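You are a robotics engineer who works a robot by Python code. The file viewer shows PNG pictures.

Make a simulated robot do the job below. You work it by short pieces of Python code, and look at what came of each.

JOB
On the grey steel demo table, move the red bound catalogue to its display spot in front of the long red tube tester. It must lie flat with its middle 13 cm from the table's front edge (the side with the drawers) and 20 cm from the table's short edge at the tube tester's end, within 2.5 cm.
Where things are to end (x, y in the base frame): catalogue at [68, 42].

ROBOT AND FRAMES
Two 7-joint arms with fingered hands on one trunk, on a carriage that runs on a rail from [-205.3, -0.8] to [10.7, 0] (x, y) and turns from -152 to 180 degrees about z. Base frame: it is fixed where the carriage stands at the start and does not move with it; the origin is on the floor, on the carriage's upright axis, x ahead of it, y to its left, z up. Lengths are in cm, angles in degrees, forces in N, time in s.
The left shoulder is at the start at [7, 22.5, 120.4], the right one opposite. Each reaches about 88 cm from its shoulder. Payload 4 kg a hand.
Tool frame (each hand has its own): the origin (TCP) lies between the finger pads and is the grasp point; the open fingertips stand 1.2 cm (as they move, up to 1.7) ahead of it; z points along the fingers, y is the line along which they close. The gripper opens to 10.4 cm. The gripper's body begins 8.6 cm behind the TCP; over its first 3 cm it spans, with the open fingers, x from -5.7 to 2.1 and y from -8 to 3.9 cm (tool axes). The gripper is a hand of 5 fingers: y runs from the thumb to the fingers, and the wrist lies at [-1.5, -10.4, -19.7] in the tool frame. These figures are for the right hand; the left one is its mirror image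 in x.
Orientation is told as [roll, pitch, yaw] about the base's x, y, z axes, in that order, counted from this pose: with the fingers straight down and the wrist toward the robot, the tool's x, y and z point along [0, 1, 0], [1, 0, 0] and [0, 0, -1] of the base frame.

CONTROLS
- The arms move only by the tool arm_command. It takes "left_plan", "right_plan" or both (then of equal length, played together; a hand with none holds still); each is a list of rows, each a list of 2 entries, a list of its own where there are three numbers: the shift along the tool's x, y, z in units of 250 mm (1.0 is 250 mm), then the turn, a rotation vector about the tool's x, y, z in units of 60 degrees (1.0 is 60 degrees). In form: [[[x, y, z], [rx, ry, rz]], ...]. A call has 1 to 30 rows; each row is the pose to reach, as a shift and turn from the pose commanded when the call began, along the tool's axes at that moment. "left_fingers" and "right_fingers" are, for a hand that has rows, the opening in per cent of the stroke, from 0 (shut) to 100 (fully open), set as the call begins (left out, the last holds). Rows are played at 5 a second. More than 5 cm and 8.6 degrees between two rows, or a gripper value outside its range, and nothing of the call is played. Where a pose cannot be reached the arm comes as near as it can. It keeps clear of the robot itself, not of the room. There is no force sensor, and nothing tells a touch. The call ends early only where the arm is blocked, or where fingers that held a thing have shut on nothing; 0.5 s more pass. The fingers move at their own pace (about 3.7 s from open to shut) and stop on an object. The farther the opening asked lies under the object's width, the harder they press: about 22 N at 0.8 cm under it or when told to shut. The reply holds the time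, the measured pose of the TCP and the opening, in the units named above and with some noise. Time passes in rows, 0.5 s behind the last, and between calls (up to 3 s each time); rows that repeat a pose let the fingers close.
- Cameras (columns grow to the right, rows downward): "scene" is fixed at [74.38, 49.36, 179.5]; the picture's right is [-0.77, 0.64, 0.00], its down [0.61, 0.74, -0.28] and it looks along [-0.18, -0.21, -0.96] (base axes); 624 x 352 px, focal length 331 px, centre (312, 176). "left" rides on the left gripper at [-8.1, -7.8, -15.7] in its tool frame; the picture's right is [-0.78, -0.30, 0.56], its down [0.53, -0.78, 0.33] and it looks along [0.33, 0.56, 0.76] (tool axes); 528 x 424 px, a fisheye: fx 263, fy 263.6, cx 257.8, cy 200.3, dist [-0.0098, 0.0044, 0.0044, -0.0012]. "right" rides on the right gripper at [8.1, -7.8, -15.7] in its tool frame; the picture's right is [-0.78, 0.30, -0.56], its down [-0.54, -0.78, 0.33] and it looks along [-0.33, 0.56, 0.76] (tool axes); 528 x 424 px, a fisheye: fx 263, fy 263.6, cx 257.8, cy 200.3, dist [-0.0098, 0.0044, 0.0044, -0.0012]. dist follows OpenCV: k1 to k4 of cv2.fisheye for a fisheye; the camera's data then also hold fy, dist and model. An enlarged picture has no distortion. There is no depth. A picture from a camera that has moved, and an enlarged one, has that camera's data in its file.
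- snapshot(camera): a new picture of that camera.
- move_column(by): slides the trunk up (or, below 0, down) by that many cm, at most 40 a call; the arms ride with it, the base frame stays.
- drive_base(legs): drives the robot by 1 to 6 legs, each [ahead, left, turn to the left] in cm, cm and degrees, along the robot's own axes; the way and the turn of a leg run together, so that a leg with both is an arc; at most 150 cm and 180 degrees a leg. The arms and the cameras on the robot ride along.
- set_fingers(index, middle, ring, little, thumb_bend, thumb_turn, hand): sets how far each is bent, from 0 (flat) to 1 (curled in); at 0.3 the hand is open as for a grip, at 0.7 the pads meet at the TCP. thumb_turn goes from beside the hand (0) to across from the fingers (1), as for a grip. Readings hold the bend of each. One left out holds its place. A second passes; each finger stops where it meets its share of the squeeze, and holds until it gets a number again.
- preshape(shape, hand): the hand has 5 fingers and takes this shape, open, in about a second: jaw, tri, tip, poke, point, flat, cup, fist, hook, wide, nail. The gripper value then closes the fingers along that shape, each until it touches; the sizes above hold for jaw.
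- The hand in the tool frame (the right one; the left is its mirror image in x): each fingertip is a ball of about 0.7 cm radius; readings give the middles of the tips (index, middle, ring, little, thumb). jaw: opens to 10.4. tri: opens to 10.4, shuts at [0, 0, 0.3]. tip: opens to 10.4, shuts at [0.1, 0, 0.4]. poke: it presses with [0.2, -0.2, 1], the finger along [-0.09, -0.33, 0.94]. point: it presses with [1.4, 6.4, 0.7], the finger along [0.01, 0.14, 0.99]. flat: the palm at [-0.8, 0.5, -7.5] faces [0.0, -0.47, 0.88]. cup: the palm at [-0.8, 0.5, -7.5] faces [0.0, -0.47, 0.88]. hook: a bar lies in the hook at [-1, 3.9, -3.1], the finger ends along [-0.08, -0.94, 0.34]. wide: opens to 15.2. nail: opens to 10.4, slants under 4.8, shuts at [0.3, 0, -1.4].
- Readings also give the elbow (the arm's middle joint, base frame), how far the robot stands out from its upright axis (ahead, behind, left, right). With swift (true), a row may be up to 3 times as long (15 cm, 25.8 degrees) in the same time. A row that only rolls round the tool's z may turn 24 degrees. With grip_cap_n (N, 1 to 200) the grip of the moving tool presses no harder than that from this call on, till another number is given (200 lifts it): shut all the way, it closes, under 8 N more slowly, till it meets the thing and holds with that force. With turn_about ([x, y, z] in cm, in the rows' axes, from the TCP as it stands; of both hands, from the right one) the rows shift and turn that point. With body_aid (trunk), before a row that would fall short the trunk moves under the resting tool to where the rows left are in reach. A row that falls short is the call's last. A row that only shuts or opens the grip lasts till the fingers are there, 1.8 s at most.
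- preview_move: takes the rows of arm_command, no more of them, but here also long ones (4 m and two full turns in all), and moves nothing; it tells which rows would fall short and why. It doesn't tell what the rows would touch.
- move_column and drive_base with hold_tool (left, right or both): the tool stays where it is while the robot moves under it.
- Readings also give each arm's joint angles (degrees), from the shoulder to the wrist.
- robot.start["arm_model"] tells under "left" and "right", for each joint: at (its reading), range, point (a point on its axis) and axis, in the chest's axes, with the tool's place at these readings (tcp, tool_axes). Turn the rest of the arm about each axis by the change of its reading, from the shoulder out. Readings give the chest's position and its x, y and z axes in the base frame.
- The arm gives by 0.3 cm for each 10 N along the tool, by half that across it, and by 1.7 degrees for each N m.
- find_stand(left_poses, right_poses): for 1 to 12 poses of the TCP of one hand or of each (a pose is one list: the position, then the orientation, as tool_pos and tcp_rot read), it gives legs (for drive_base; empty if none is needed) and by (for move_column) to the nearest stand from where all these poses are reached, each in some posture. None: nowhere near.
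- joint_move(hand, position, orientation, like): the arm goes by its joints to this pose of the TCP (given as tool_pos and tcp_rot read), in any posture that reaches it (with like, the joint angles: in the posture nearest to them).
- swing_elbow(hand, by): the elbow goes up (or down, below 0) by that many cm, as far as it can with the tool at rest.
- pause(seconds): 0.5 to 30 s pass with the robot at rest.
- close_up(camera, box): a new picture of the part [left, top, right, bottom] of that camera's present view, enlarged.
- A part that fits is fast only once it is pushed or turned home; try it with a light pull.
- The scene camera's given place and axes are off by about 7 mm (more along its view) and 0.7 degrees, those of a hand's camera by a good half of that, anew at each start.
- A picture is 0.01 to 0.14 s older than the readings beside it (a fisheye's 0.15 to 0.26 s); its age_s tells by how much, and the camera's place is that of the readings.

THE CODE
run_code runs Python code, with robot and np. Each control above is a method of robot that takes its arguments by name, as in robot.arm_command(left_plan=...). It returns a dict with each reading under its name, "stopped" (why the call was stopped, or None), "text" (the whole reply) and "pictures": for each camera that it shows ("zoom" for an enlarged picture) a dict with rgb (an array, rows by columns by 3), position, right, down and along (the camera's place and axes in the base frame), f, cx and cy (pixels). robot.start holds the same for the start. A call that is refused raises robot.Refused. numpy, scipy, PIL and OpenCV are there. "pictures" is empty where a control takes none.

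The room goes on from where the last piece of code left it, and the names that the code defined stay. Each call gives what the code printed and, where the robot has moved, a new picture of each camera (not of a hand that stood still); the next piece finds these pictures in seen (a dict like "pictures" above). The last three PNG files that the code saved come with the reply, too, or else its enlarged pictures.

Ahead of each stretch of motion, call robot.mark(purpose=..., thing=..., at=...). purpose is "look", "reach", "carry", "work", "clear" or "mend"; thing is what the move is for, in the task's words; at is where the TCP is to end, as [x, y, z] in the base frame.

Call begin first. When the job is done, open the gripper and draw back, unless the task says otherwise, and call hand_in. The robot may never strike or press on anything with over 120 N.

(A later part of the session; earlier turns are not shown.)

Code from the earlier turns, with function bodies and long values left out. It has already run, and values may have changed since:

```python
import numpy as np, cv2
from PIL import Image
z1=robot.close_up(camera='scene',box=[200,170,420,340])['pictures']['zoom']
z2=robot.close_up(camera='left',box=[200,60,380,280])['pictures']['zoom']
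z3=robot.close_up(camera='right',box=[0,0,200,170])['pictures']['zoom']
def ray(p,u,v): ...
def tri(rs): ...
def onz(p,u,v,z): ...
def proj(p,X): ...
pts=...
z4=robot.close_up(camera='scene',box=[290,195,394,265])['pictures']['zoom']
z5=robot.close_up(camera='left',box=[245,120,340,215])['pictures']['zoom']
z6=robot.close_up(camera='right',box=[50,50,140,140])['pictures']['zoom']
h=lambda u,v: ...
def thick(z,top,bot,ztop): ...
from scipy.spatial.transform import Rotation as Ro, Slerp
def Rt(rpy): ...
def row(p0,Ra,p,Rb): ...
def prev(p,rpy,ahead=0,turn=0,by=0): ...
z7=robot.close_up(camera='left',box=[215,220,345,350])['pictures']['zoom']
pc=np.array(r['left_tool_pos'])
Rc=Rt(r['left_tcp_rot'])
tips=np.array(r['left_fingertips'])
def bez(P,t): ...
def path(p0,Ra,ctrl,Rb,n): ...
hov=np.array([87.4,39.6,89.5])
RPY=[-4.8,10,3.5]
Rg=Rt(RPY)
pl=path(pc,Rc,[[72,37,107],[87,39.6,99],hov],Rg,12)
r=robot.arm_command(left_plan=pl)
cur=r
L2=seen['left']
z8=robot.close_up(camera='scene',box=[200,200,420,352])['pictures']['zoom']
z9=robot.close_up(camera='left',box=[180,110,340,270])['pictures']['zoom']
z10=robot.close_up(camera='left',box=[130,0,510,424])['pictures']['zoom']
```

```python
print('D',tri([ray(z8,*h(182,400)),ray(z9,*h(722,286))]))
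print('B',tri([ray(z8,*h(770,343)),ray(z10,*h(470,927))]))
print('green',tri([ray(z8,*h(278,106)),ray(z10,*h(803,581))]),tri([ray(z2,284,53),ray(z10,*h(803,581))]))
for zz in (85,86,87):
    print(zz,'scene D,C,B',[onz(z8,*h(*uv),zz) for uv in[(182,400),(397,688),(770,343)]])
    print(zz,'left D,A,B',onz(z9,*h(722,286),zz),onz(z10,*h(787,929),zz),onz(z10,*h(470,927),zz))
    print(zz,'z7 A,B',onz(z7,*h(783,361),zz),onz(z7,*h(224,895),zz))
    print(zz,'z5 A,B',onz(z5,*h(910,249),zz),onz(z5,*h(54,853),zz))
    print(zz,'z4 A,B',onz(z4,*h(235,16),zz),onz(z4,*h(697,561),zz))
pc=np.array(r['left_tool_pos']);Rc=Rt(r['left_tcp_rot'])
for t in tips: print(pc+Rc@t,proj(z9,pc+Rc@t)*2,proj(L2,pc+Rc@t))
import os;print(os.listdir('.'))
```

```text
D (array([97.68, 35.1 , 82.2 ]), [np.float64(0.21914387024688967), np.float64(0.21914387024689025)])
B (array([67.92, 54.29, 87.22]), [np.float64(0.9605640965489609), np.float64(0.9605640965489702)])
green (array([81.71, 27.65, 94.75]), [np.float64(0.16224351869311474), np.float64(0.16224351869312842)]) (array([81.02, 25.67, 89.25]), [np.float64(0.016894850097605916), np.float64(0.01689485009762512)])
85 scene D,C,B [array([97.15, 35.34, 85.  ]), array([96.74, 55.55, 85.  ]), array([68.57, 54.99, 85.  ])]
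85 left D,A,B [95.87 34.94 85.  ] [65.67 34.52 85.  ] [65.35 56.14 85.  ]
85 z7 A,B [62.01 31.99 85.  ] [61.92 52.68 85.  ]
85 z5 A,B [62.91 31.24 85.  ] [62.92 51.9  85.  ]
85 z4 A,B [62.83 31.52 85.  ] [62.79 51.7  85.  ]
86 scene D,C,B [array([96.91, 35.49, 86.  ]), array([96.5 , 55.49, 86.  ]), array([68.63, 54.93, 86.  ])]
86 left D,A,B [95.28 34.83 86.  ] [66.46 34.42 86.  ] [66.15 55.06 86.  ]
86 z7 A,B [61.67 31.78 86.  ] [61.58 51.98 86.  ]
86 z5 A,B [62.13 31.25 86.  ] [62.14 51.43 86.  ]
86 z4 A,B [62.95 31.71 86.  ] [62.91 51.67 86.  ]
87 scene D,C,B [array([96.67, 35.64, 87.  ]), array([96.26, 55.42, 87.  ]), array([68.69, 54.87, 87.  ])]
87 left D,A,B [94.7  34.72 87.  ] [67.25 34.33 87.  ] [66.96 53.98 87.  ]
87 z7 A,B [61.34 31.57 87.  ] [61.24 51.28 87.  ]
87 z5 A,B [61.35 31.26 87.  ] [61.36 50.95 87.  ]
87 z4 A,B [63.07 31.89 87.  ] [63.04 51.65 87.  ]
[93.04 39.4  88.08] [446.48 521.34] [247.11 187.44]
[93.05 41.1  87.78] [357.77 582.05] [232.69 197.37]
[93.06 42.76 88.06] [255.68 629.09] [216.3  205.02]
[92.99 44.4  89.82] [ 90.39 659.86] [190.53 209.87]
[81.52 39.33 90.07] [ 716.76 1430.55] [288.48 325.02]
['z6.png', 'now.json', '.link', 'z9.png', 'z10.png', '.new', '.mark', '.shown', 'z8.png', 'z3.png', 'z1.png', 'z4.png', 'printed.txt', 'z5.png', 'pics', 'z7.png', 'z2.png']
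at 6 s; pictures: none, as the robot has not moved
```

```python
from scipy.optimize import least_squares
# obs: (camera name, pose id, picture, point name, uv, sigma deg)
obs=[]
for k,nm in zip(list(pts)[:4],'ABCD'):
    for (c,pid,z),uv in zip((('s','s',z1),('l','l0',z2),('r','r0',z3)),pts[k]): obs.append((c,pid,z,nm+'0',uv,0.12))
for (c,pid,z),uv in zip((('s','s',z1),('l','l0',z2),('r','r0',z3)),pts['table corner']): obs.append((c,pid,z,'tc',uv,0.3))
obs+=[('s','s',z4,'A0',h(235,16),.05),('s','s',z4,'B0',h(697,561),.05),('l','l0',z5,'A0',h(910,249),.05),('l','l0',z5,'B0',h(54,853),.05),('r','r0',z6,'A0',h(681,824),.06),
('l','l1',z7,'A0',h(783,361),.06),('l','l1',z7,'B0',h(224,895),.06),
('s','s',z8,'D1',h(182,400),.06),('s','s',z8,'C1',h(397,688),.06),('s','s',z8,'B1',h(770,343),.06),
('l','l2',z9,'D1',h(722,286),.06),('l','l2',z10,'A1',h(787,929),.15),('l','l2',z10,'B1',h(470,927),.15),('l','l2',z10,'D1',h(561,480),.25),
('s','s',z8,'g',h(281,107),.2),('l','l0',z2,'g',(283,54),.25),('l','l2',z10,'g',h(798,582),.5)]
tipobs=[(z9,pc+Rc@tips[0],h(465,505)),(z9,pc+Rc@tips[1],h(372,572)),(z9,pc+Rc@tips[2],h(268,617))]
sg={'A':(-1,-1),'B':(-1,1),'C':(1,1),'D':(1,-1)}
def fit(obs,nb,binit):
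    pids=sorted({o[1] for o in obs}-{'s'})
    def un(x):
        d={};i=0
        for c in 'slr': d[c]=x[i:i+6];i+=6
        for p in pids: d[p]=x[i:i+6];i+=6
        d['dim']=x[i:i+3];i+=3
        for b in range(nb): d[b]=x[i:i+3];i+=3
        d['tc']=x[i:i+3];d['g']=x[i+3:i+6];return d
    def cam(d,c,pid,z):
        M=np.array([z['right'],z['down'],z['along']]).T
        e=d[c]+(d[pid] if pid in pids else 0)
        M2=M@Ro.from_rotvec(e[3:],degrees=True).as_matrix()
        q=dict(z);q.update(position=z['position']+M@e[:3],right=M2[:,0],down=M2[:,1],along=M2[:,2]);return q
    def pt(d,n):
        if n in d: return d[n]
        b=d[int(n[1:])];s=sg[n[0]];a=np.radians(b[2]);v=np.array(s)*d['dim'][:2]/2
        return np.array([b[0]+v[0]*np.cos(a)-v[1]*np.sin(a),b[1]+v[0]*np.sin(a)+v[1]*np.cos(a),d['dim'][2]])
    def ang(q,X,uv):
        o,dd=ray(q,*uv);w=(X-o)/np.linalg.norm(X-o);return np.degrees(w-dd)
    def res(x):
        d=un(x);out=[d['s']/[.6,.6,1.2,.5,.5,.5],d['l']/[.35,.35,.6,.35,.35,.35],d['r']/[.35,.35,.6,.35,.35,.35]]
        out+=[d[p]/[.1,.1,.1,.12,.12,.12] for p in pids]
        out+=[ang(cam(d,c,pid,z),pt(d,n),uv)/s for c,pid,z,n,uv,s in obs]
        out+=[ang(cam(d,'l',None,z),X,uv)/0.4 for z,X,uv in tipobs]
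        return np.concatenate(out)
    x0=np.concatenate([np.zeros(18+6*len(pids)),[28,20,86],np.ravel(binit),[48,55,84],[82,26,89]])
    s=least_squares(res,x0);sd=un(np.sqrt(np.diag(np.linalg.inv(s.jac.T@s.jac))));d=un(s.x)
    print('cost',s.cost)
    for k in d: print(k,d[k],'+-',sd[k])
    return d,cam,pt
d,cam,pt=fit(obs,2,[[77,41.6,0],[82,45,0]])
for n in 'ABCD': print(n,pt(d,n+'1'))
q=cam(d,'s','s',z4)
for uv in [(843,0),(1136,326),(1136,347),(738,703)]: print('edge',onz(q,*h(*uv),d['dim'][2]-1.5-0.4))
```

```text
cost 13.937521569671308
s [ 0.22 -0.34  1.04  0.45  0.43  0.02] +- [0.48 0.48 0.41 0.3  0.29 0.21]
l [-0.28  0.17  0.43  0.11  0.14 -0.16] +- [0.12 0.11 0.32 0.17 0.19 0.19]
r [-0.15 -0.12 -0.59  0.13 -0.11  0.3 ] +- [0.26 0.24 0.37 0.24 0.26 0.24]
l0 [ 0.01  0.01  0.01 -0.03 -0.   -0.04] +- [0.09 0.09 0.09 0.1  0.1  0.11]
l1 [ 0.07 -0.06  0.    0.08  0.08  0.01] +- [0.09 0.09 0.09 0.1  0.1  0.11]
l2 [-0.08  0.   -0.   -0.01 -0.05  0.02] +- [0.09 0.09 0.09 0.12 0.12 0.11]
r0 [-0.01 -0.01 -0.02  0.02 -0.01  0.04] +- [0.1  0.1  0.1  0.12 0.12 0.12]
dim [27.37 19.63 86.77] +- [0.13 0.07 0.28]
0 [75.25 41.43  0.15] +- [0.22 0.16 0.2 ]
1 [81.02 44.78  0.92] +- [0.21 0.16 0.22]
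tc [47.67 54.54 85.02] +- [0.31 0.42 0.64]
g [81.1  26.23 89.  ] +- [0.25 0.23 0.43]
A [67.49 34.74 86.77]
B [67.18 54.37 86.77]
C [94.54 54.81 86.77]
D [94.86 35.18 86.77]
edge [47.49 42.11 84.87]
edge [47.52 54.35 84.87]
edge [47.93 54.78 84.87]
edge [62.99 54.78 84.87]
at 6 s; pictures: none, as the robot has not moved
```

```python
ql=cam(d,'l',None,z9)
for nm,uv,xx in (('PIP',(362,413),-1.6),('DIP',(452,453),-1.45),('tip',(465,505),-0.56)):
    o,dd=ray(ql,*h(*uv));o=Rc.T@(o-pc);dd=Rc.T@dd;print(nm,o+dd*(xx-o[0])/dd[0])
def tcp_for(mid,rpy): return np.array(mid)-Rt(rpy)@tips[1]
for rpy in ([-4,10,3.5],[-2,8,3.5],[0,8,3.5],[-2,4,3.5],[-4,0,3.5],[-2,0,3.5],[-3,-5,3.5],[-3,-10,3.5]):
    a=tcp_for([96.3,47.6,88.5],rpy);b=tcp_for([96.3,47.6,86.1],rpy)
    print(rpy,b,robot.preview_move(left_plan=[row(pc,Rc,a,Rt(rpy)),row(pc,Rc,b,Rt(rpy))])['text'])
```

```text
PIP [-1.6   4.45 -3.69]
DIP [-1.45  5.22 -1.41]
tip [-0.56  5.94  0.41]
[-4, 10, 3.5] [90.61 46.12 87.61] left hand would fall short: row 1, 2 (row 1: the arm is stretched; short by 1.6 cm and 0.0 degrees; no clear posture reaches the last pose from here; it does with the tool turned by [22.0, -20.0, -2.0] degrees about the base axes; with body_aid the robot looks for a place from which the rows are in reach)
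left fingertips at the last pose, as now bent (base frame): [[96.4, 45.9, 86.5], [96.3, 47.5, 86.3], [96.4, 49.3, 86.5], [96.3, 50.9, 88.3], [84.9, 45.7, 88.6]]
[-2, 8, 3.5] [90.56 46.1  87.37] left hand would fall short: row 1, 2 (row 1: the arm is stretched; short by 0.5 cm and 0.0 degrees; the last pose is in reach with the trunk moved by -5.0 cm; with body_aid the robot looks for a place from which the rows are in reach)
left fingertips at the last pose, as now bent (base frame): [[96.4, 45.8, 86.4], [96.3, 47.5, 86.3], [96.4, 49.3, 86.6], [96.2, 50.8, 88.4], [84.8, 45.7, 88.1]]
[0, 8, 3.5] [90.56 46.09 87.33] left hand would fall short: row 2 (row 2: the arm is stretched; short by 2.3 cm and 0.0 degrees; the last pose is in reach with the trunk moved by -5.0 cm; with body_aid the robot looks for a place from which the rows are in reach)
left fingertips at the last pose, as now bent (base frame): [[96.4, 45.8, 86.4], [96.3, 47.5, 86.3], [96.4, 49.3, 86.6], [96.3, 50.8, 88.6], [84.8, 45.7, 88.1]]
[-2, 4, 3.5] [90.49 46.1  86.96] every row is in reach
left fingertips at the last pose, as now bent (base frame): [[96.4, 45.9, 86.4], [96.3, 47.6, 86.3], [96.4, 49.3, 86.6], [96.1, 50.8, 88.4], [84.7, 45.7, 87.3]]
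[-4, 0, 3.5] [90.44 46.11 86.59] every row is in reach
left fingertips at the last pose, as now bent (base frame): [[96.4, 45.9, 86.5], [96.3, 47.5, 86.3], [96.3, 49.3, 86.5], [95.9, 50.9, 88.3], [84.6, 45.7, 86.5]]
[-2, 0, 3.5] [90.44 46.09 86.55] every row is in reach
left fingertips at the last pose, as now bent (base frame): [[96.3, 45.9, 86.4], [96.3, 47.6, 86.3], [96.3, 49.3, 86.6], [95.9, 50.8, 88.4], [84.6, 45.7, 86.5]]
[-3, -5, 3.5] [90.42 46.1  86.05] every row is in reach
left fingertips at the last pose, as now bent (base frame): [[96.3, 45.8, 86.4], [96.3, 47.5, 86.3], [96.3, 49.3, 86.6], [95.7, 50.8, 88.3], [84.7, 45.7, 85.5]]
[-3, -10, 3.5] [90.45 46.1  85.53] every row is in reach
left fingertips at the last pose, as now bent (base frame): [[96.3, 45.8, 86.4], [96.3, 47.5, 86.3], [96.3, 49.3, 86.6], [95.6, 50.8, 88.3], [84.8, 45.7, 84.5]]
at 6 s; pictures: scene
```

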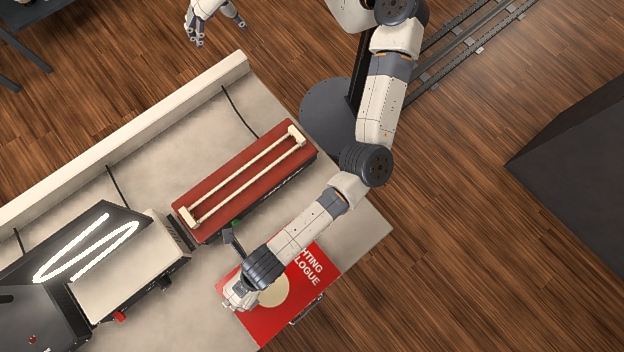

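```python
RPY=[-3.5,2,4];Rg=Rt(RPY)
goal_tip=np.array([96.4,47.7,86.25])
robot.mark(purpose='reach',thing='red bound catalogue',at=[round(float(v),1) for v in tcp_for(goal_tip,RPY)])
r=robot.set_fingers(thumb_bend=0.05,thumb_turn=0.1,hand='left')
print(r['left_fingertips'],r['left_bend'])
tips=np.array(r['left_fingertips'])
cp=hov.copy();cR=Rt([-4.8,10,3.5])   # commanded pose
def tip_path(p0,Ra,ctrl,Rb,n):
    sl=Slerp([0,1],Ro.from_matrix([Ra,Rb]));out=[];t0=p0+Ra@tips[1]
    for i in range(1,n+1):
        t=i/n;s=0.5*t+0.5*(3*t*t-2*t**3);Rm=sl(s).as_matrix()
        out.append(row(p0,Ra,bez([t0]+ctrl,s)-Rm@tips[1],Rm))
    return out
pm=np.array(r['left_tool_pos']);print(pm,r['left_tcp_rot'])
cp=(pm+pc)/2;cR=Rt((np.array(r['left_tcp_rot'])+cur['left_tcp_rot'])/2)
ctrl=[[94.5,44.5,90],[96.6,47.9,90],goal_tip]
for s in np.linspace(0,1,11): print(bez([cp+cR@tips[1]]+ctrl,s))
pl=tip_path(cp,cR,ctrl,Rg,8)
pv=robot.preview_move(left_plan=pl)['text'];print(pv)
if tips[4][2]<-1.7 and 'every row' in pv:
    r=robot.arm_command(left_plan=pl);print(r['text'])
```

```text
[[-0.56, 5.77, 0.27], [1.16, 5.94, 0.41], [2.78, 6.0, -0.01], [4.29, 5.72, -1.87], [-3.99, -7.62, -1.18]] [0.3, 0.3, 0.3, 0.3, 0.05, 0.74]
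[87.38 39.63 89.32] [-4.4, 10.0, 3.5]
[93.06 41.1  87.79]
[93.51 42.12 88.38]
[93.98 43.11 88.84]
[94.45 44.06 89.14]
[94.92 44.95 89.28]
[95.34 45.75 89.25]
[95.73 46.44 89.05]
[96.04 47.01 88.65]
[96.27 47.42 88.06]
[96.39 47.66 87.26]
[96.4  47.7  86.25]
every row is in reach
left fingertips at the last pose, as now bent (base frame): [[96.5, 46.0, 86.6], [96.4, 47.6, 86.4], [96.4, 49.4, 86.7], [96.1, 51.0, 88.5], [83.4, 41.7, 88.8]]
at 7 s; pictures: scene, left
```

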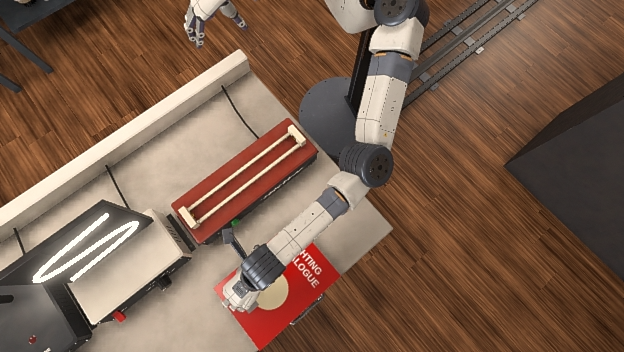

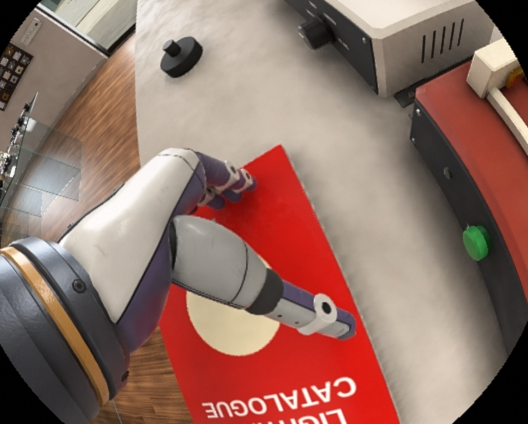

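```python
def redmask(im):
    im=im.astype(float);return (im[...,0]>110)&(im[...,0]>3.0*im[...,1])&(im[...,0]>3.0*im[...,2])
def Dc(z):
    m=redmask(z['rgb']);m=cv2.morphologyEx(m.astype(np.uint8),cv2.MORPH_OPEN,np.ones((2,2),np.uint8));ys,xs=np.nonzero(m);i=np.argmin(ys-0.3*xs);return xs[i],ys[i]
print('before',Dc(z9))
for i in range(4):
    rr=robot.close_up(camera='left',box=[180,110,340,270]);z12=rr['pictures']['zoom'];print(rr.get('t'),Dc(z12),rr.get('left_bend'))
rr=robot.snapshot(camera='left');print(rr['text'])
z11=robot.close_up(camera='scene',box=[200,200,420,352])['pictures']['zoom']
z13=robot.close_up(camera='left',box=[130,0,510,424])['pictures']['zoom']
for n,z in (('z11',z11),('z12',z12),('z13',z13)): Image.fromarray(z['rgb']).resize((z['rgb'].shape[1]*2,z['rgb'].shape[0]*2),Image.LANCZOS).save(n+'.png')
```

```text
before (np.int64(362), np.int64(145))
None (np.int64(327), np.int64(128)) None
None (np.int64(327), np.int64(128)) None
None (np.int64(327), np.int64(128)) None
None (np.int64(327), np.int64(128)) None
taken
at 7 s; pictures: z11.png, z12.png, z13.png
```

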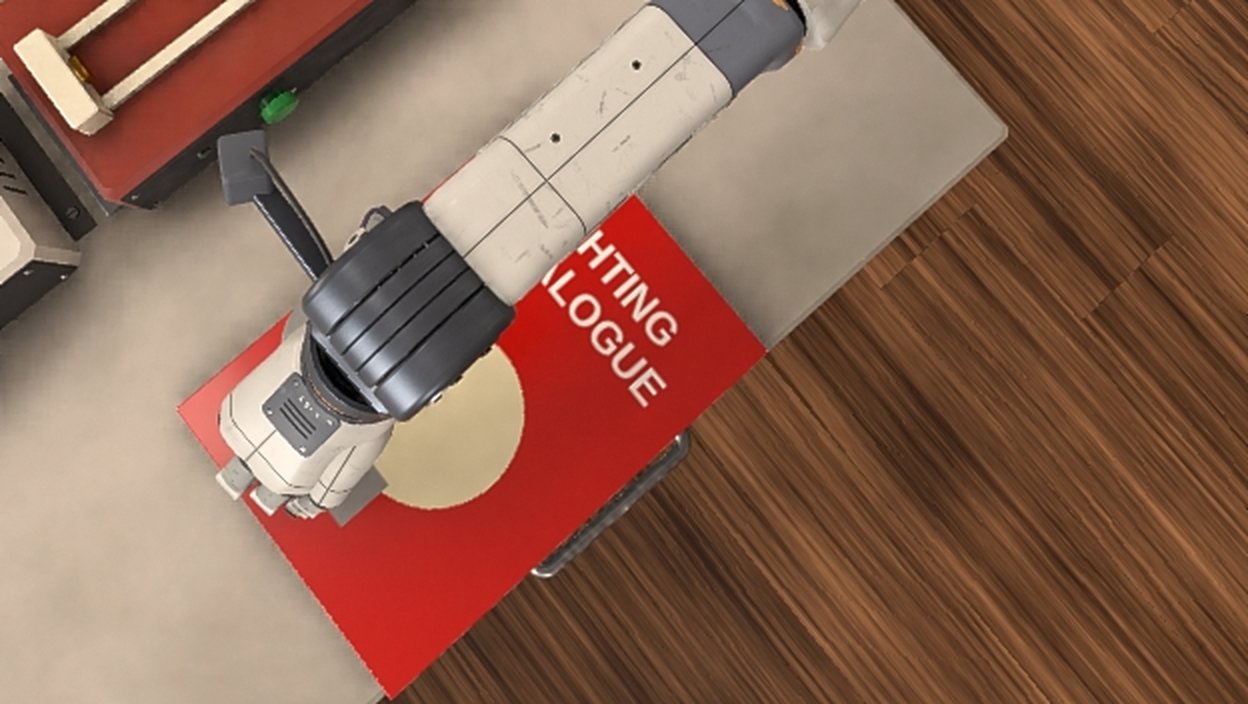

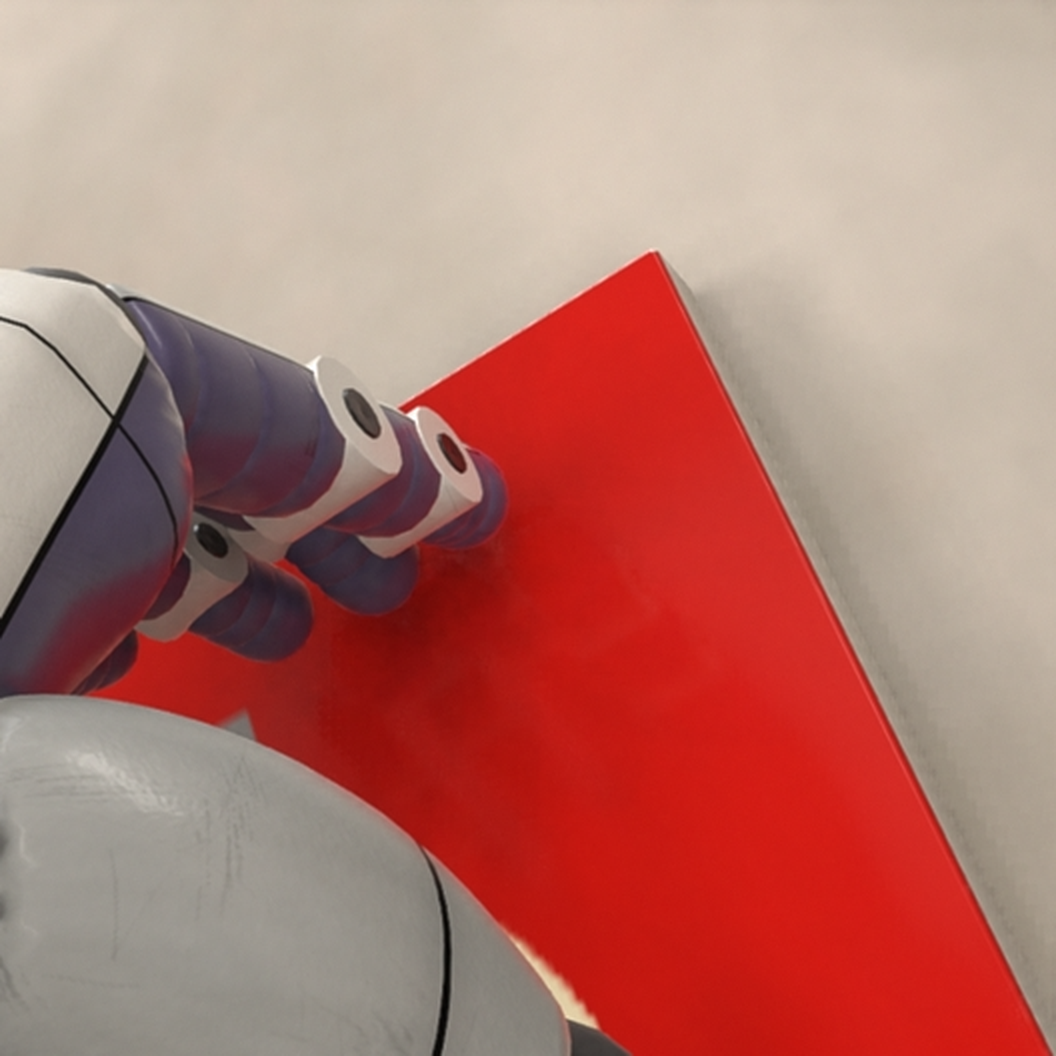

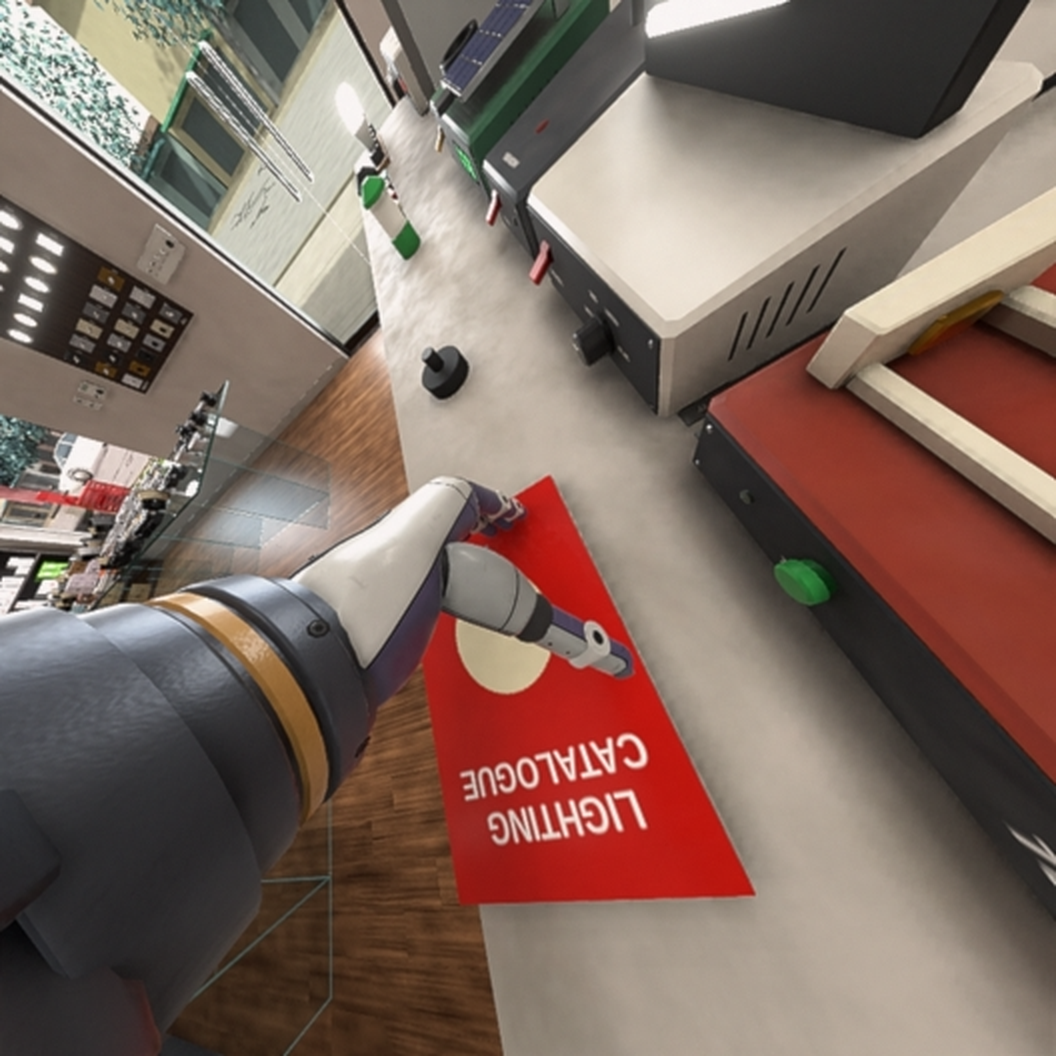

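```python
obs2=[o for o in obs if not o[3].endswith('1')]+[
('s','s',z11,'D1',h(177,409),.06),('s','s',z11,'C1',h(391,699),.06),('s','s',z11,'B1',h(766,352),.06),
('l','l2',z12,'D1',h(655,250),.06),('l','l2',z13,'A1',h(755,895),.15),('l','l2',z13,'B1',h(460,903),.15),('l','l2',z13,'D1',h(551,475),.25)]
d,cam,pt=fit(obs2,2,[[77,41.6,0],[82,45,0]])
for n in 'ABCD': print(n,pt(d,n+'1'))
q=cam(d,'s','s',z4)
for uv in [(843,0),(1136,326),(1136,347),(738,703)]: print('edge',onz(q,*h(*uv),d['dim'][2]-1.5-0.4))
print(thick(cam(d,'l','l0',z5),h(910,249),h(936,294),d['dim'][2]),thick(cam(d,'l','l0',z5),h(54,853),h(98,881),d['dim'][2]))
for rpy in ([-3.5,2,4],[-3.5,0,4],[-3.5,-1,4]):
    gt=np.array([97.5,48.3,85.9])
    pl=tip_path(cp,cR,[[95,44.8,90],gt+[0.2,0.2,3.8],gt],Rt(rpy),8)
    print(rpy,robot.preview_move(left_plan=pl)['text'])
```

```text
cost 10.193546799674321
s [ 0.23 -0.15  0.35  0.28  0.34 -0.16] +- [0.48 0.48 0.42 0.3  0.29 0.21]
l [-0.2   0.16  0.57  0.05 -0.1  -0.26] +- [0.12 0.11 0.32 0.17 0.19 0.19]
r [-0.15 -0.18 -0.55  0.22 -0.1   0.25] +- [0.26 0.24 0.37 0.24 0.26 0.24]
l0 [-0.01  0.05  0.   -0.06 -0.01 -0.05] +- [0.09 0.09 0.09 0.1  0.1  0.11]
l1 [ 0.02 -0.07  0.03  0.11  0.02  0.03] +- [0.09 0.09 0.09 0.1  0.1  0.11]
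l2 [-0.    0.01 -0.01 -0.02 -0.01 -0.01] +- [0.09 0.09 0.09 0.12 0.12 0.11]
r0 [-0.01 -0.01 -0.02  0.03 -0.01  0.03] +- [0.1  0.1  0.1  0.12 0.12 0.12]
dim [27.69 19.83 86.34] +- [0.13 0.07 0.29]
0 [75.75 41.81  0.31] +- [0.22 0.16 0.2 ]
1 [82.12 45.5   1.06] +- [0.21 0.16 0.22]
tc [47.84 54.96 84.59] +- [0.32 0.42 0.65]
g [81.26 26.39 89.07] +- [0.25 0.23 0.43]
A [68.46 35.33 86.34]
B [68.09 55.15 86.34]
C [95.77 55.67 86.34]
D [96.14 35.84 86.34]
edge [47.7  42.42 84.44]
edge [47.68 54.8  84.44]
edge [48.09 55.23 84.44]
edge [63.31 55.29 84.44]
(np.float64(1.7379422098737225), np.float64(1.520000000000001)) (np.float64(0.6687364081699445), np.float64(1.580000000000001))
[-3.5, 2, 4] left hand would fall short: row 6, 7, 8 (row 6: the arm is stretched; short by 0.4 cm and 0.0 degrees; the last pose is in reach with the trunk moved by -5.0 cm; with body_aid the robot looks for a place from which the rows are in reach)
left fingertips at the last pose, as now bent (base frame): [[97.6, 46.6, 86.3], [97.5, 48.2, 86.0], [97.5, 50.0, 86.3], [97.2, 51.6, 88.1], [84.5, 42.3, 88.4]]
[-3.5, 0, 4] every row is in reach
left fingertips at the last pose, as now bent (base frame): [[97.6, 46.6, 86.3], [97.5, 48.3, 86.0], [97.5, 50.0, 86.3], [97.1, 51.6, 88.1], [84.4, 42.3, 88.0]]
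[-3.5, -1, 4] every row is in reach
left fingertips at the last pose, as now bent (base frame): [[97.6, 46.6, 86.3], [97.5, 48.3, 86.0], [97.5, 50.0, 86.3], [97.1, 51.6, 88.1], [84.4, 42.3, 87.7]]
at 7 s; pictures: scene
```

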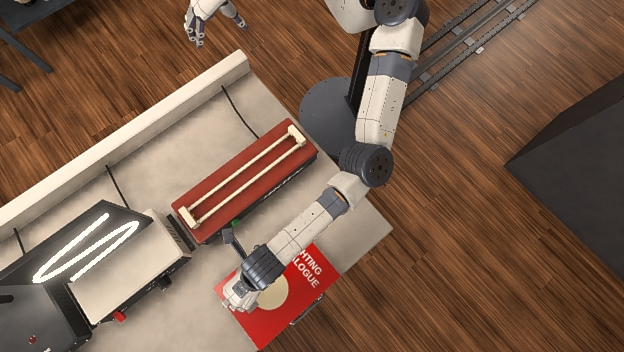

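```python
RPY=[-3.5,-0.5,4];Rg=Rt(RPY)
gt=np.array([97.5,48.4,85.75])
pl=tip_path(cp,cR,[[95,44.8,89.5],gt+[0.1,0.1,3.8],gt],Rg,8)
pv=robot.preview_move(left_plan=pl)['text'];print(pv)
if 'every row' in pv:
    robot.mark(purpose='reach',thing='red bound catalogue',at=[round(float(v),1) for v in tcp_for(gt,RPY)])
    r=robot.arm_command(left_plan=pl);print(r['text']);print(tcp_for(gt,RPY))
    pm=np.array(r['left_tool_pos']);Rm=Rt(r['left_tcp_rot']);print(pm+np.array(r['left_fingertips'])@Rm.T)
    z14=robot.close_up(camera='left',box=[180,110,380,280])['pictures']['zoom']
    Image.fromarray(z14['rgb']).resize((1056,1056),Image.LANCZOS).save('z14.png')
```

```text
every row is in reach
left fingertips at the last pose, as now bent (base frame): [[97.6, 46.7, 86.1], [97.5, 48.3, 85.9], [97.5, 50.1, 86.2], [97.1, 51.7, 88.0], [84.4, 42.4, 87.7]]
t: 9.0
left_tool_pos: [91.63, 46.81, 86.36]
left_tcp_rot: [-3.9, -0.6, 4.1]
left_finger_gap: 14.39
left_shape: fingers
left_bend: [0.3, 0.3, 0.3, 0.3, 0.22, 0.17]
left_fingertips: [[-0.56, 5.77, 0.27], [1.16, 5.94, 0.41], [2.78, 6.0, -0.01], [4.29, 5.72, -1.87], [-10.13, -5.15, -6.22]]
left_joint angles: [69.3, 42.0, -17.9, 6.1, 52.9, -47.3, -29.8]
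left_elbow: [53.07, 34.65, 112.97]
right_tool_pos: [55.23, -6.78, 112.99]
right_tcp_rot: [-0.1, 0.0, -15.4]
right_finger_gap: 10.39
right_shape: jaw
right_bend: [0.3, 0.3, 0.3, 0.3, 0.3, 0.97]
right_fingertips: [[0.58, 5.81, 0.3], [-1.15, 5.89, 0.35], [-2.8, 5.84, 0.02], [-4.32, 5.73, -1.97], [0.0, -5.93, 0.24]]
right_joint angles: [113.0, 12.6, -88.7, 112.7, -103.3, 93.5, -80.6]
right_elbow: [39.78, -37.22, 133.9]
left joints allow a turn about the tool's z of: [0.0, 0.0]
trunk travel left (down, up): [-69.9, 24.1]
robot x, y, heading: [10.71, -0.08, -15.7]
stands out: [72.6, 232.6, 74.0, 76.5]
chest position: [10.68, 0.05, 120.32]
chest axes: [[0.9637, -0.267, 0.0], [0.267, 0.9637, 0.0], [0.0, 0.0, 1.0]]
[91.65 46.86 86.18]
[[97.43 46.65 86.19]
 [97.48 48.36 85.93]
 [97.42 50.01 86.24]
 [97.   51.61 87.99]
 [87.11 36.78 93.2 ]]
at 9 s; pictures: scene, left, z14.png
```

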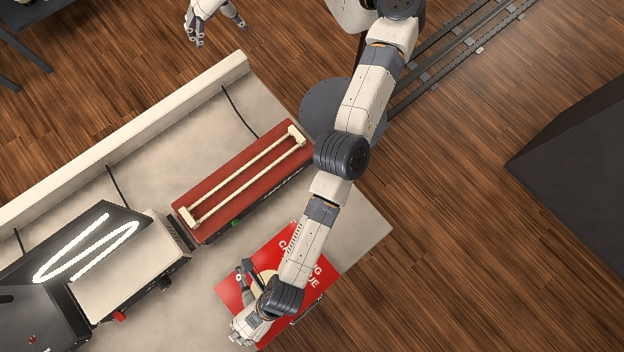

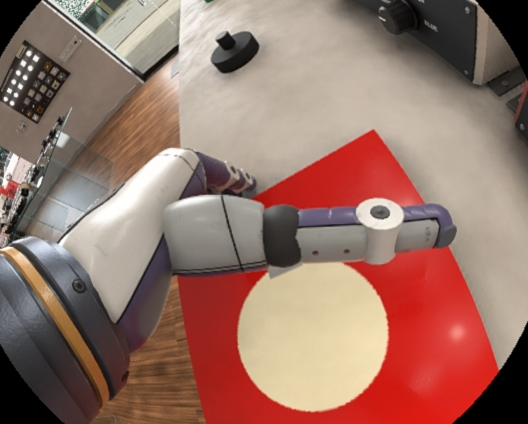

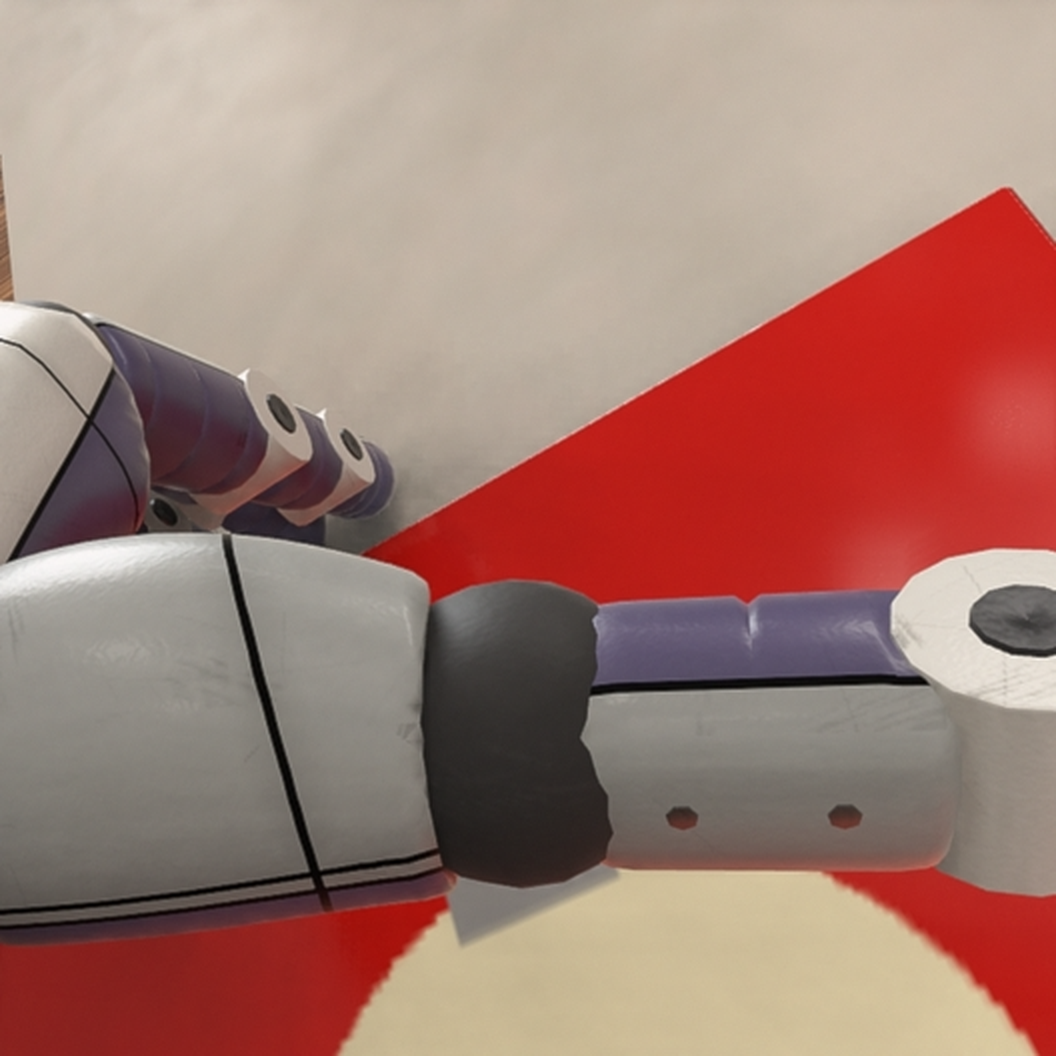

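```python
cur=r;L3=seen['left']
obs3=obs2+[('l','l3',z14,'D1',h(1008,187),.06)]
d,cam,pt=fit(obs3,2,[[77,41.6,0],[82,45,0]])
print(tri([ray(cam(d,'l',None,z14),*h(1008,187)),ray(cam(d,'l',None,z12),*h(655,250))]))
def circle(z,zz,seed):
    im=z['rgb'].astype(float);m=((im[...,1]>0.55*im[...,0])&(im[...,0]>120)&(im[...,2]<0.88*im[...,0])).astype(np.uint8)
    n,lab=cv2.connectedComponents(m);mm=(lab==lab[seed[1],seed[0]]).astype(np.uint8)
    c=max(cv2.findContours(mm,cv2.RETR_EXTERNAL,cv2.CHAIN_APPROX_NONE)[0],key=len)[:,0]
    red=cv2.dilate(redmask(z['rgb']).astype(np.uint8),np.ones((5,5),np.uint8))
    c=[p for p in c if red[p[1],p[0]]]
    P=np.array([onz(z,u,v,zz)[:2] for u,v in c])
    s=least_squares(lambda x:np.linalg.norm(P-x[:2],axis=1)-x[2],[*P.mean(0),5],loss='soft_l1',f_scale=0.05);return s.x
for zz in (85.8,86.3,86.8):
    print(zz,circle(cam(d,'l',None,L3),zz,(315,340)),circle(cam(d,'s','s',z1),zz,(250,190)),circle(cam(d,'s','s',z11),zz,(235,220)),circle(cam(d,'l',None,z13),zz,(250,335)))
```

```text
cost 10.606828765396001
s [ 0.24 -0.17  0.2   0.28  0.34 -0.15] +- [0.48 0.48 0.38 0.3  0.29 0.2 ]
l [-0.17  0.18  0.5   0.09 -0.15 -0.25] +- [0.11 0.11 0.31 0.17 0.18 0.18]
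r [-0.12 -0.17 -0.61  0.22 -0.09  0.27] +- [0.26 0.24 0.37 0.23 0.26 0.24]
l0 [-0.01  0.05  0.   -0.07 -0.01 -0.05] +- [0.09 0.09 0.09 0.1  0.1  0.11]
l1 [ 0.01 -0.08  0.03  0.11  0.02  0.02] +- [0.08 0.09 0.09 0.1  0.1  0.11]
l2 [-0.03 -0.03 -0.01  0.   -0.03 -0.01] +- [0.08 0.08 0.09 0.11 0.11 0.11]
l3 [ 0.04  0.04 -0.01 -0.02  0.02  0.01] +- [0.08 0.08 0.1  0.12 0.12 0.12]
r0 [-0.01 -0.01 -0.02  0.03 -0.01  0.03] +- [0.1  0.1  0.1  0.12 0.12 0.12]
dim [27.73 19.84 86.38] +- [0.12 0.07 0.28]
0 [75.77 41.81  0.29] +- [0.22 0.16 0.19]
1 [82.14 45.51  1.06] +- [0.21 0.16 0.2 ]
tc [47.83 54.97 84.63] +- [0.32 0.42 0.64]
g [81.27 26.38 89.13] +- [0.25 0.22 0.43]
(array([96.23, 35.84, 86.35]), [np.float64(0.05844481272823283), np.float64(0.058444812728244214)])
85.8 [85.11 45.84  5.26] [78.79 41.73  5.08] [85.9  43.48  6.93] [86.36 44.39  6.94]
86.3 [85.1  45.65  5.1 ] [78.76 41.77  5.05] [85.84 43.52  6.9 ] [86.28 44.11  6.77]
86.8 [85.08 45.46  4.94] [78.74 41.81  5.03] [85.77 43.55  6.86] [86.21 43.83  6.6 ]
at 9 s; pictures: none, as the robot has not moved
```

```python
tips=np.array(r['left_fingertips'])
cp=np.array(r['left_tool_pos']);cR=Rt(r['left_tcp_rot'])
way=[([96.7,48.35,85.72],[-3.9,0,4]),([95.5,48.07,85.7],[-3.9,1.5,4]),([94.0,47.72,85.7],[-4,3,3.9]),([92.3,47.32,85.7],[-4,5,3.8]),([90.6,46.92,85.7],[-4.1,6.5,3.7]),([88.9,46.52,85.7],[-4.2,7.5,3.6]),([87.5,46.2,85.7],[-4.2,8,3.6])]
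pl=[row(cp,cR,tcp_for(t,a),Rt(a)) for t,a in way]
pv=robot.preview_move(left_plan=pl)['text'];print(pv)
if 'every row' in pv:
    robot.mark(purpose='carry',thing='red bound catalogue',at=[round(float(v),1) for v in tcp_for([82.45,45.05,85.7],[-4.2,8,3.6])])
    r=robot.arm_command(left_plan=pl);print(r['text'])
    pm=np.array(r['left_tool_pos']);Rm=Rt(r['left_tcp_rot']);print(pm+np.array(r['left_fingertips'])@Rm.T)
    z15=robot.close_up(camera='scene',box=[200,170,420,340])['pictures']['zoom']
    Image.fromarray(z15['rgb']).resize((1248,704),Image.LANCZOS).save('z15.png')
```

```text
every row is in reach
left fingertips at the last pose, as now bent (base frame): [[87.6, 44.5, 85.9], [87.6, 46.2, 85.7], [87.6, 47.9, 85.9], [87.4, 49.5, 87.7], [78.4, 34.9, 94.5]]
t: 10.9
left_tool_pos: [81.89, 44.73, 86.96]
left_tcp_rot: [-4.0, 7.6, 3.8]
left_finger_gap: 15.24
left_shape: fingers
left_bend: [0.29, 0.29, 0.29, 0.3, 0.0, 0.14]
left_fingertips: [[-0.6, 5.88, 0.15], [1.15, 6.03, 0.41], [2.78, 6.0, -0.01], [4.48, 5.68, -1.87], [-10.39, -5.21, -7.48]]
left_joint angles: [31.6, 57.3, -11.6, 61.7, 56.9, -66.6, 2.7]
left_elbow: [42.29, 44.41, 105.17]
right_tool_pos: [55.21, -6.83, 112.99]
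right_tcp_rot: [0.0, 0.0, -15.4]
right_finger_gap: 10.39
right_shape: jaw
right_bend: [0.3, 0.3, 0.3, 0.3, 0.3, 0.97]
right_fingertips: [[0.58, 5.81, 0.3], [-1.15, 5.89, 0.35], [-2.8, 5.84, 0.02], [-4.32, 5.73, -1.97], [0.0, -5.93, 0.24]]
right_joint angles: [112.9, 12.7, -88.8, 112.7, -103.4, 93.5, -80.5]
right_elbow: [39.76, -37.1, 133.53]
left joints allow a turn about the tool's z of: [40.0, -100.0]
trunk travel left (down, up): [-69.9, 24.1]
robot x, y, heading: [10.71, -0.08, -15.7]
stands out: [64.2, 232.6, 69.6, 76.5]
chest position: [10.58, -0.09, 120.45]
chest axes: [[0.9637, -0.267, 0.0001], [0.267, 0.9637, 0.0004], [-0.0002, -0.0003, 1.0]]
[[87.73 44.51 86.08]
 [87.72 46.24 85.68]
 [87.62 47.89 85.98]
 [87.41 49.71 87.75]
 [78.47 34.64 95.76]]
at 11 s; pictures: scene, left, z15.png
```

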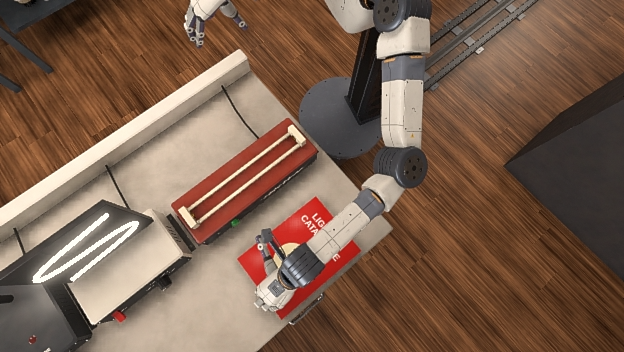

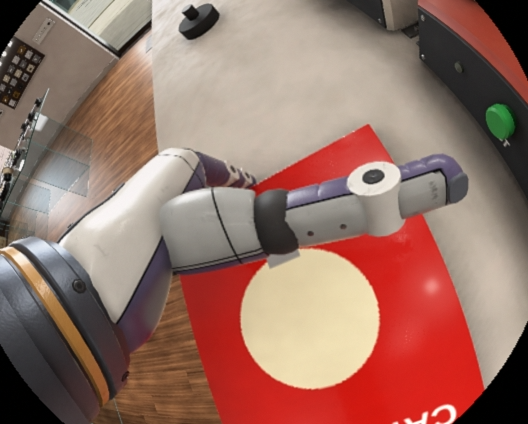

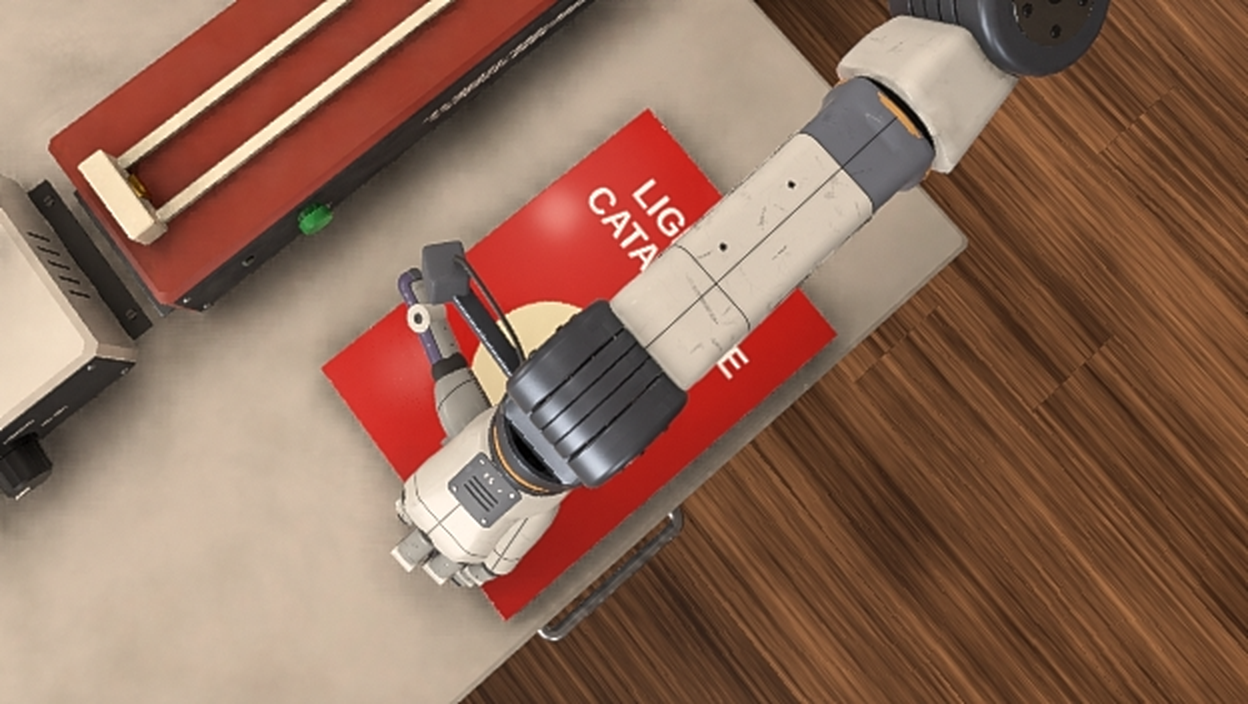

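```python
q=cam(d,'s','s',z15);zt=d['dim'][2]
P=np.array([onz(q,*h(*uv),zt) for uv in[(648,108),(838,334),(506,621),(321,368)]]);print(P)
c=P.mean(0);ax=(P[2]+P[3]-P[0]-P[1]);print(c,np.degrees(np.arctan2(ax[1],ax[0])))
goal=np.array([67.8,42.15]);dl=np.r_[goal-c[:2],0];print(dl)
cp=np.array(r['left_tool_pos']);cR=Rt(r['left_tcp_rot'])
if abs(dl[1])<1.8 and -6.5<dl[0]<-4:
    pl=[row(cp,cR,cp+dl*s,cR) for s in (0.22,0.52,0.8,1.0)]
    robot.mark(purpose='carry',thing='red bound catalogue',at=[round(float(v),1) for v in cp+dl])
    r=robot.arm_command(left_plan=pl);print(r['text'])
    z16=robot.close_up(camera='scene',box=[200,170,420,340])['pictures']['zoom']
    Image.fromarray(z16['rgb']).resize((1248,704),Image.LANCZOS).save('z16.png')
```

```text
[[59.09 33.95 86.38]
 [59.24 53.81 86.38]
 [87.1  53.54 86.38]
 [86.92 33.65 86.38]]
[73.09 43.74 86.38] -0.5850706312814089
[-5.29 -1.59  0.  ]
t: 12.1
left_tool_pos: [76.62, 43.23, 86.94]
left_tcp_rot: [-4.1, 7.8, 3.8]
left_finger_gap: 15.23
left_shape: fingers
left_bend: [0.29, 0.3, 0.29, 0.3, 0.0, 0.14]
left_fingertips: [[-0.58, 5.87, 0.29], [1.09, 5.99, 0.26], [2.82, 5.98, 0.03], [4.48, 5.68, -1.87], [-10.39, -5.21, -7.48]]
left_joint angles: [13.5, 63.7, -4.1, 78.3, 60.6, -65.3, 12.6]
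left_elbow: [36.77, 47.78, 105.91]
right_tool_pos: [55.21, -6.79, 112.99]
right_tcp_rot: [0.0, 0.0, -15.4]
right_finger_gap: 10.39
right_shape: jaw
right_bend: [0.3, 0.3, 0.3, 0.3, 0.3, 0.97]
right_fingertips: [[0.58, 5.81, 0.3], [-1.15, 5.89, 0.35], [-2.8, 5.84, 0.02], [-4.32, 5.73, -1.97], [0.0, -5.93, 0.24]]
right_joint angles: [112.9, 12.7, -88.7, 112.7, -103.4, 93.5, -80.5]
right_elbow: [39.76, -37.1, 133.53]
left joints allow a turn about the tool's z of: [70.0, -130.0]
trunk travel left (down, up): [-69.9, 24.1]
robot x, y, heading: [10.71, -0.08, -15.7]
stands out: [59.6, 232.6, 66.9, 76.5]
chest position: [10.59, -0.05, 120.45]
chest axes: [[0.9637, -0.267, 0.0002], [0.267, 0.9637, 0.0], [-0.0002, 0.0, 1.0]]
at 12 s; pictures: scene, left, z16.png
```

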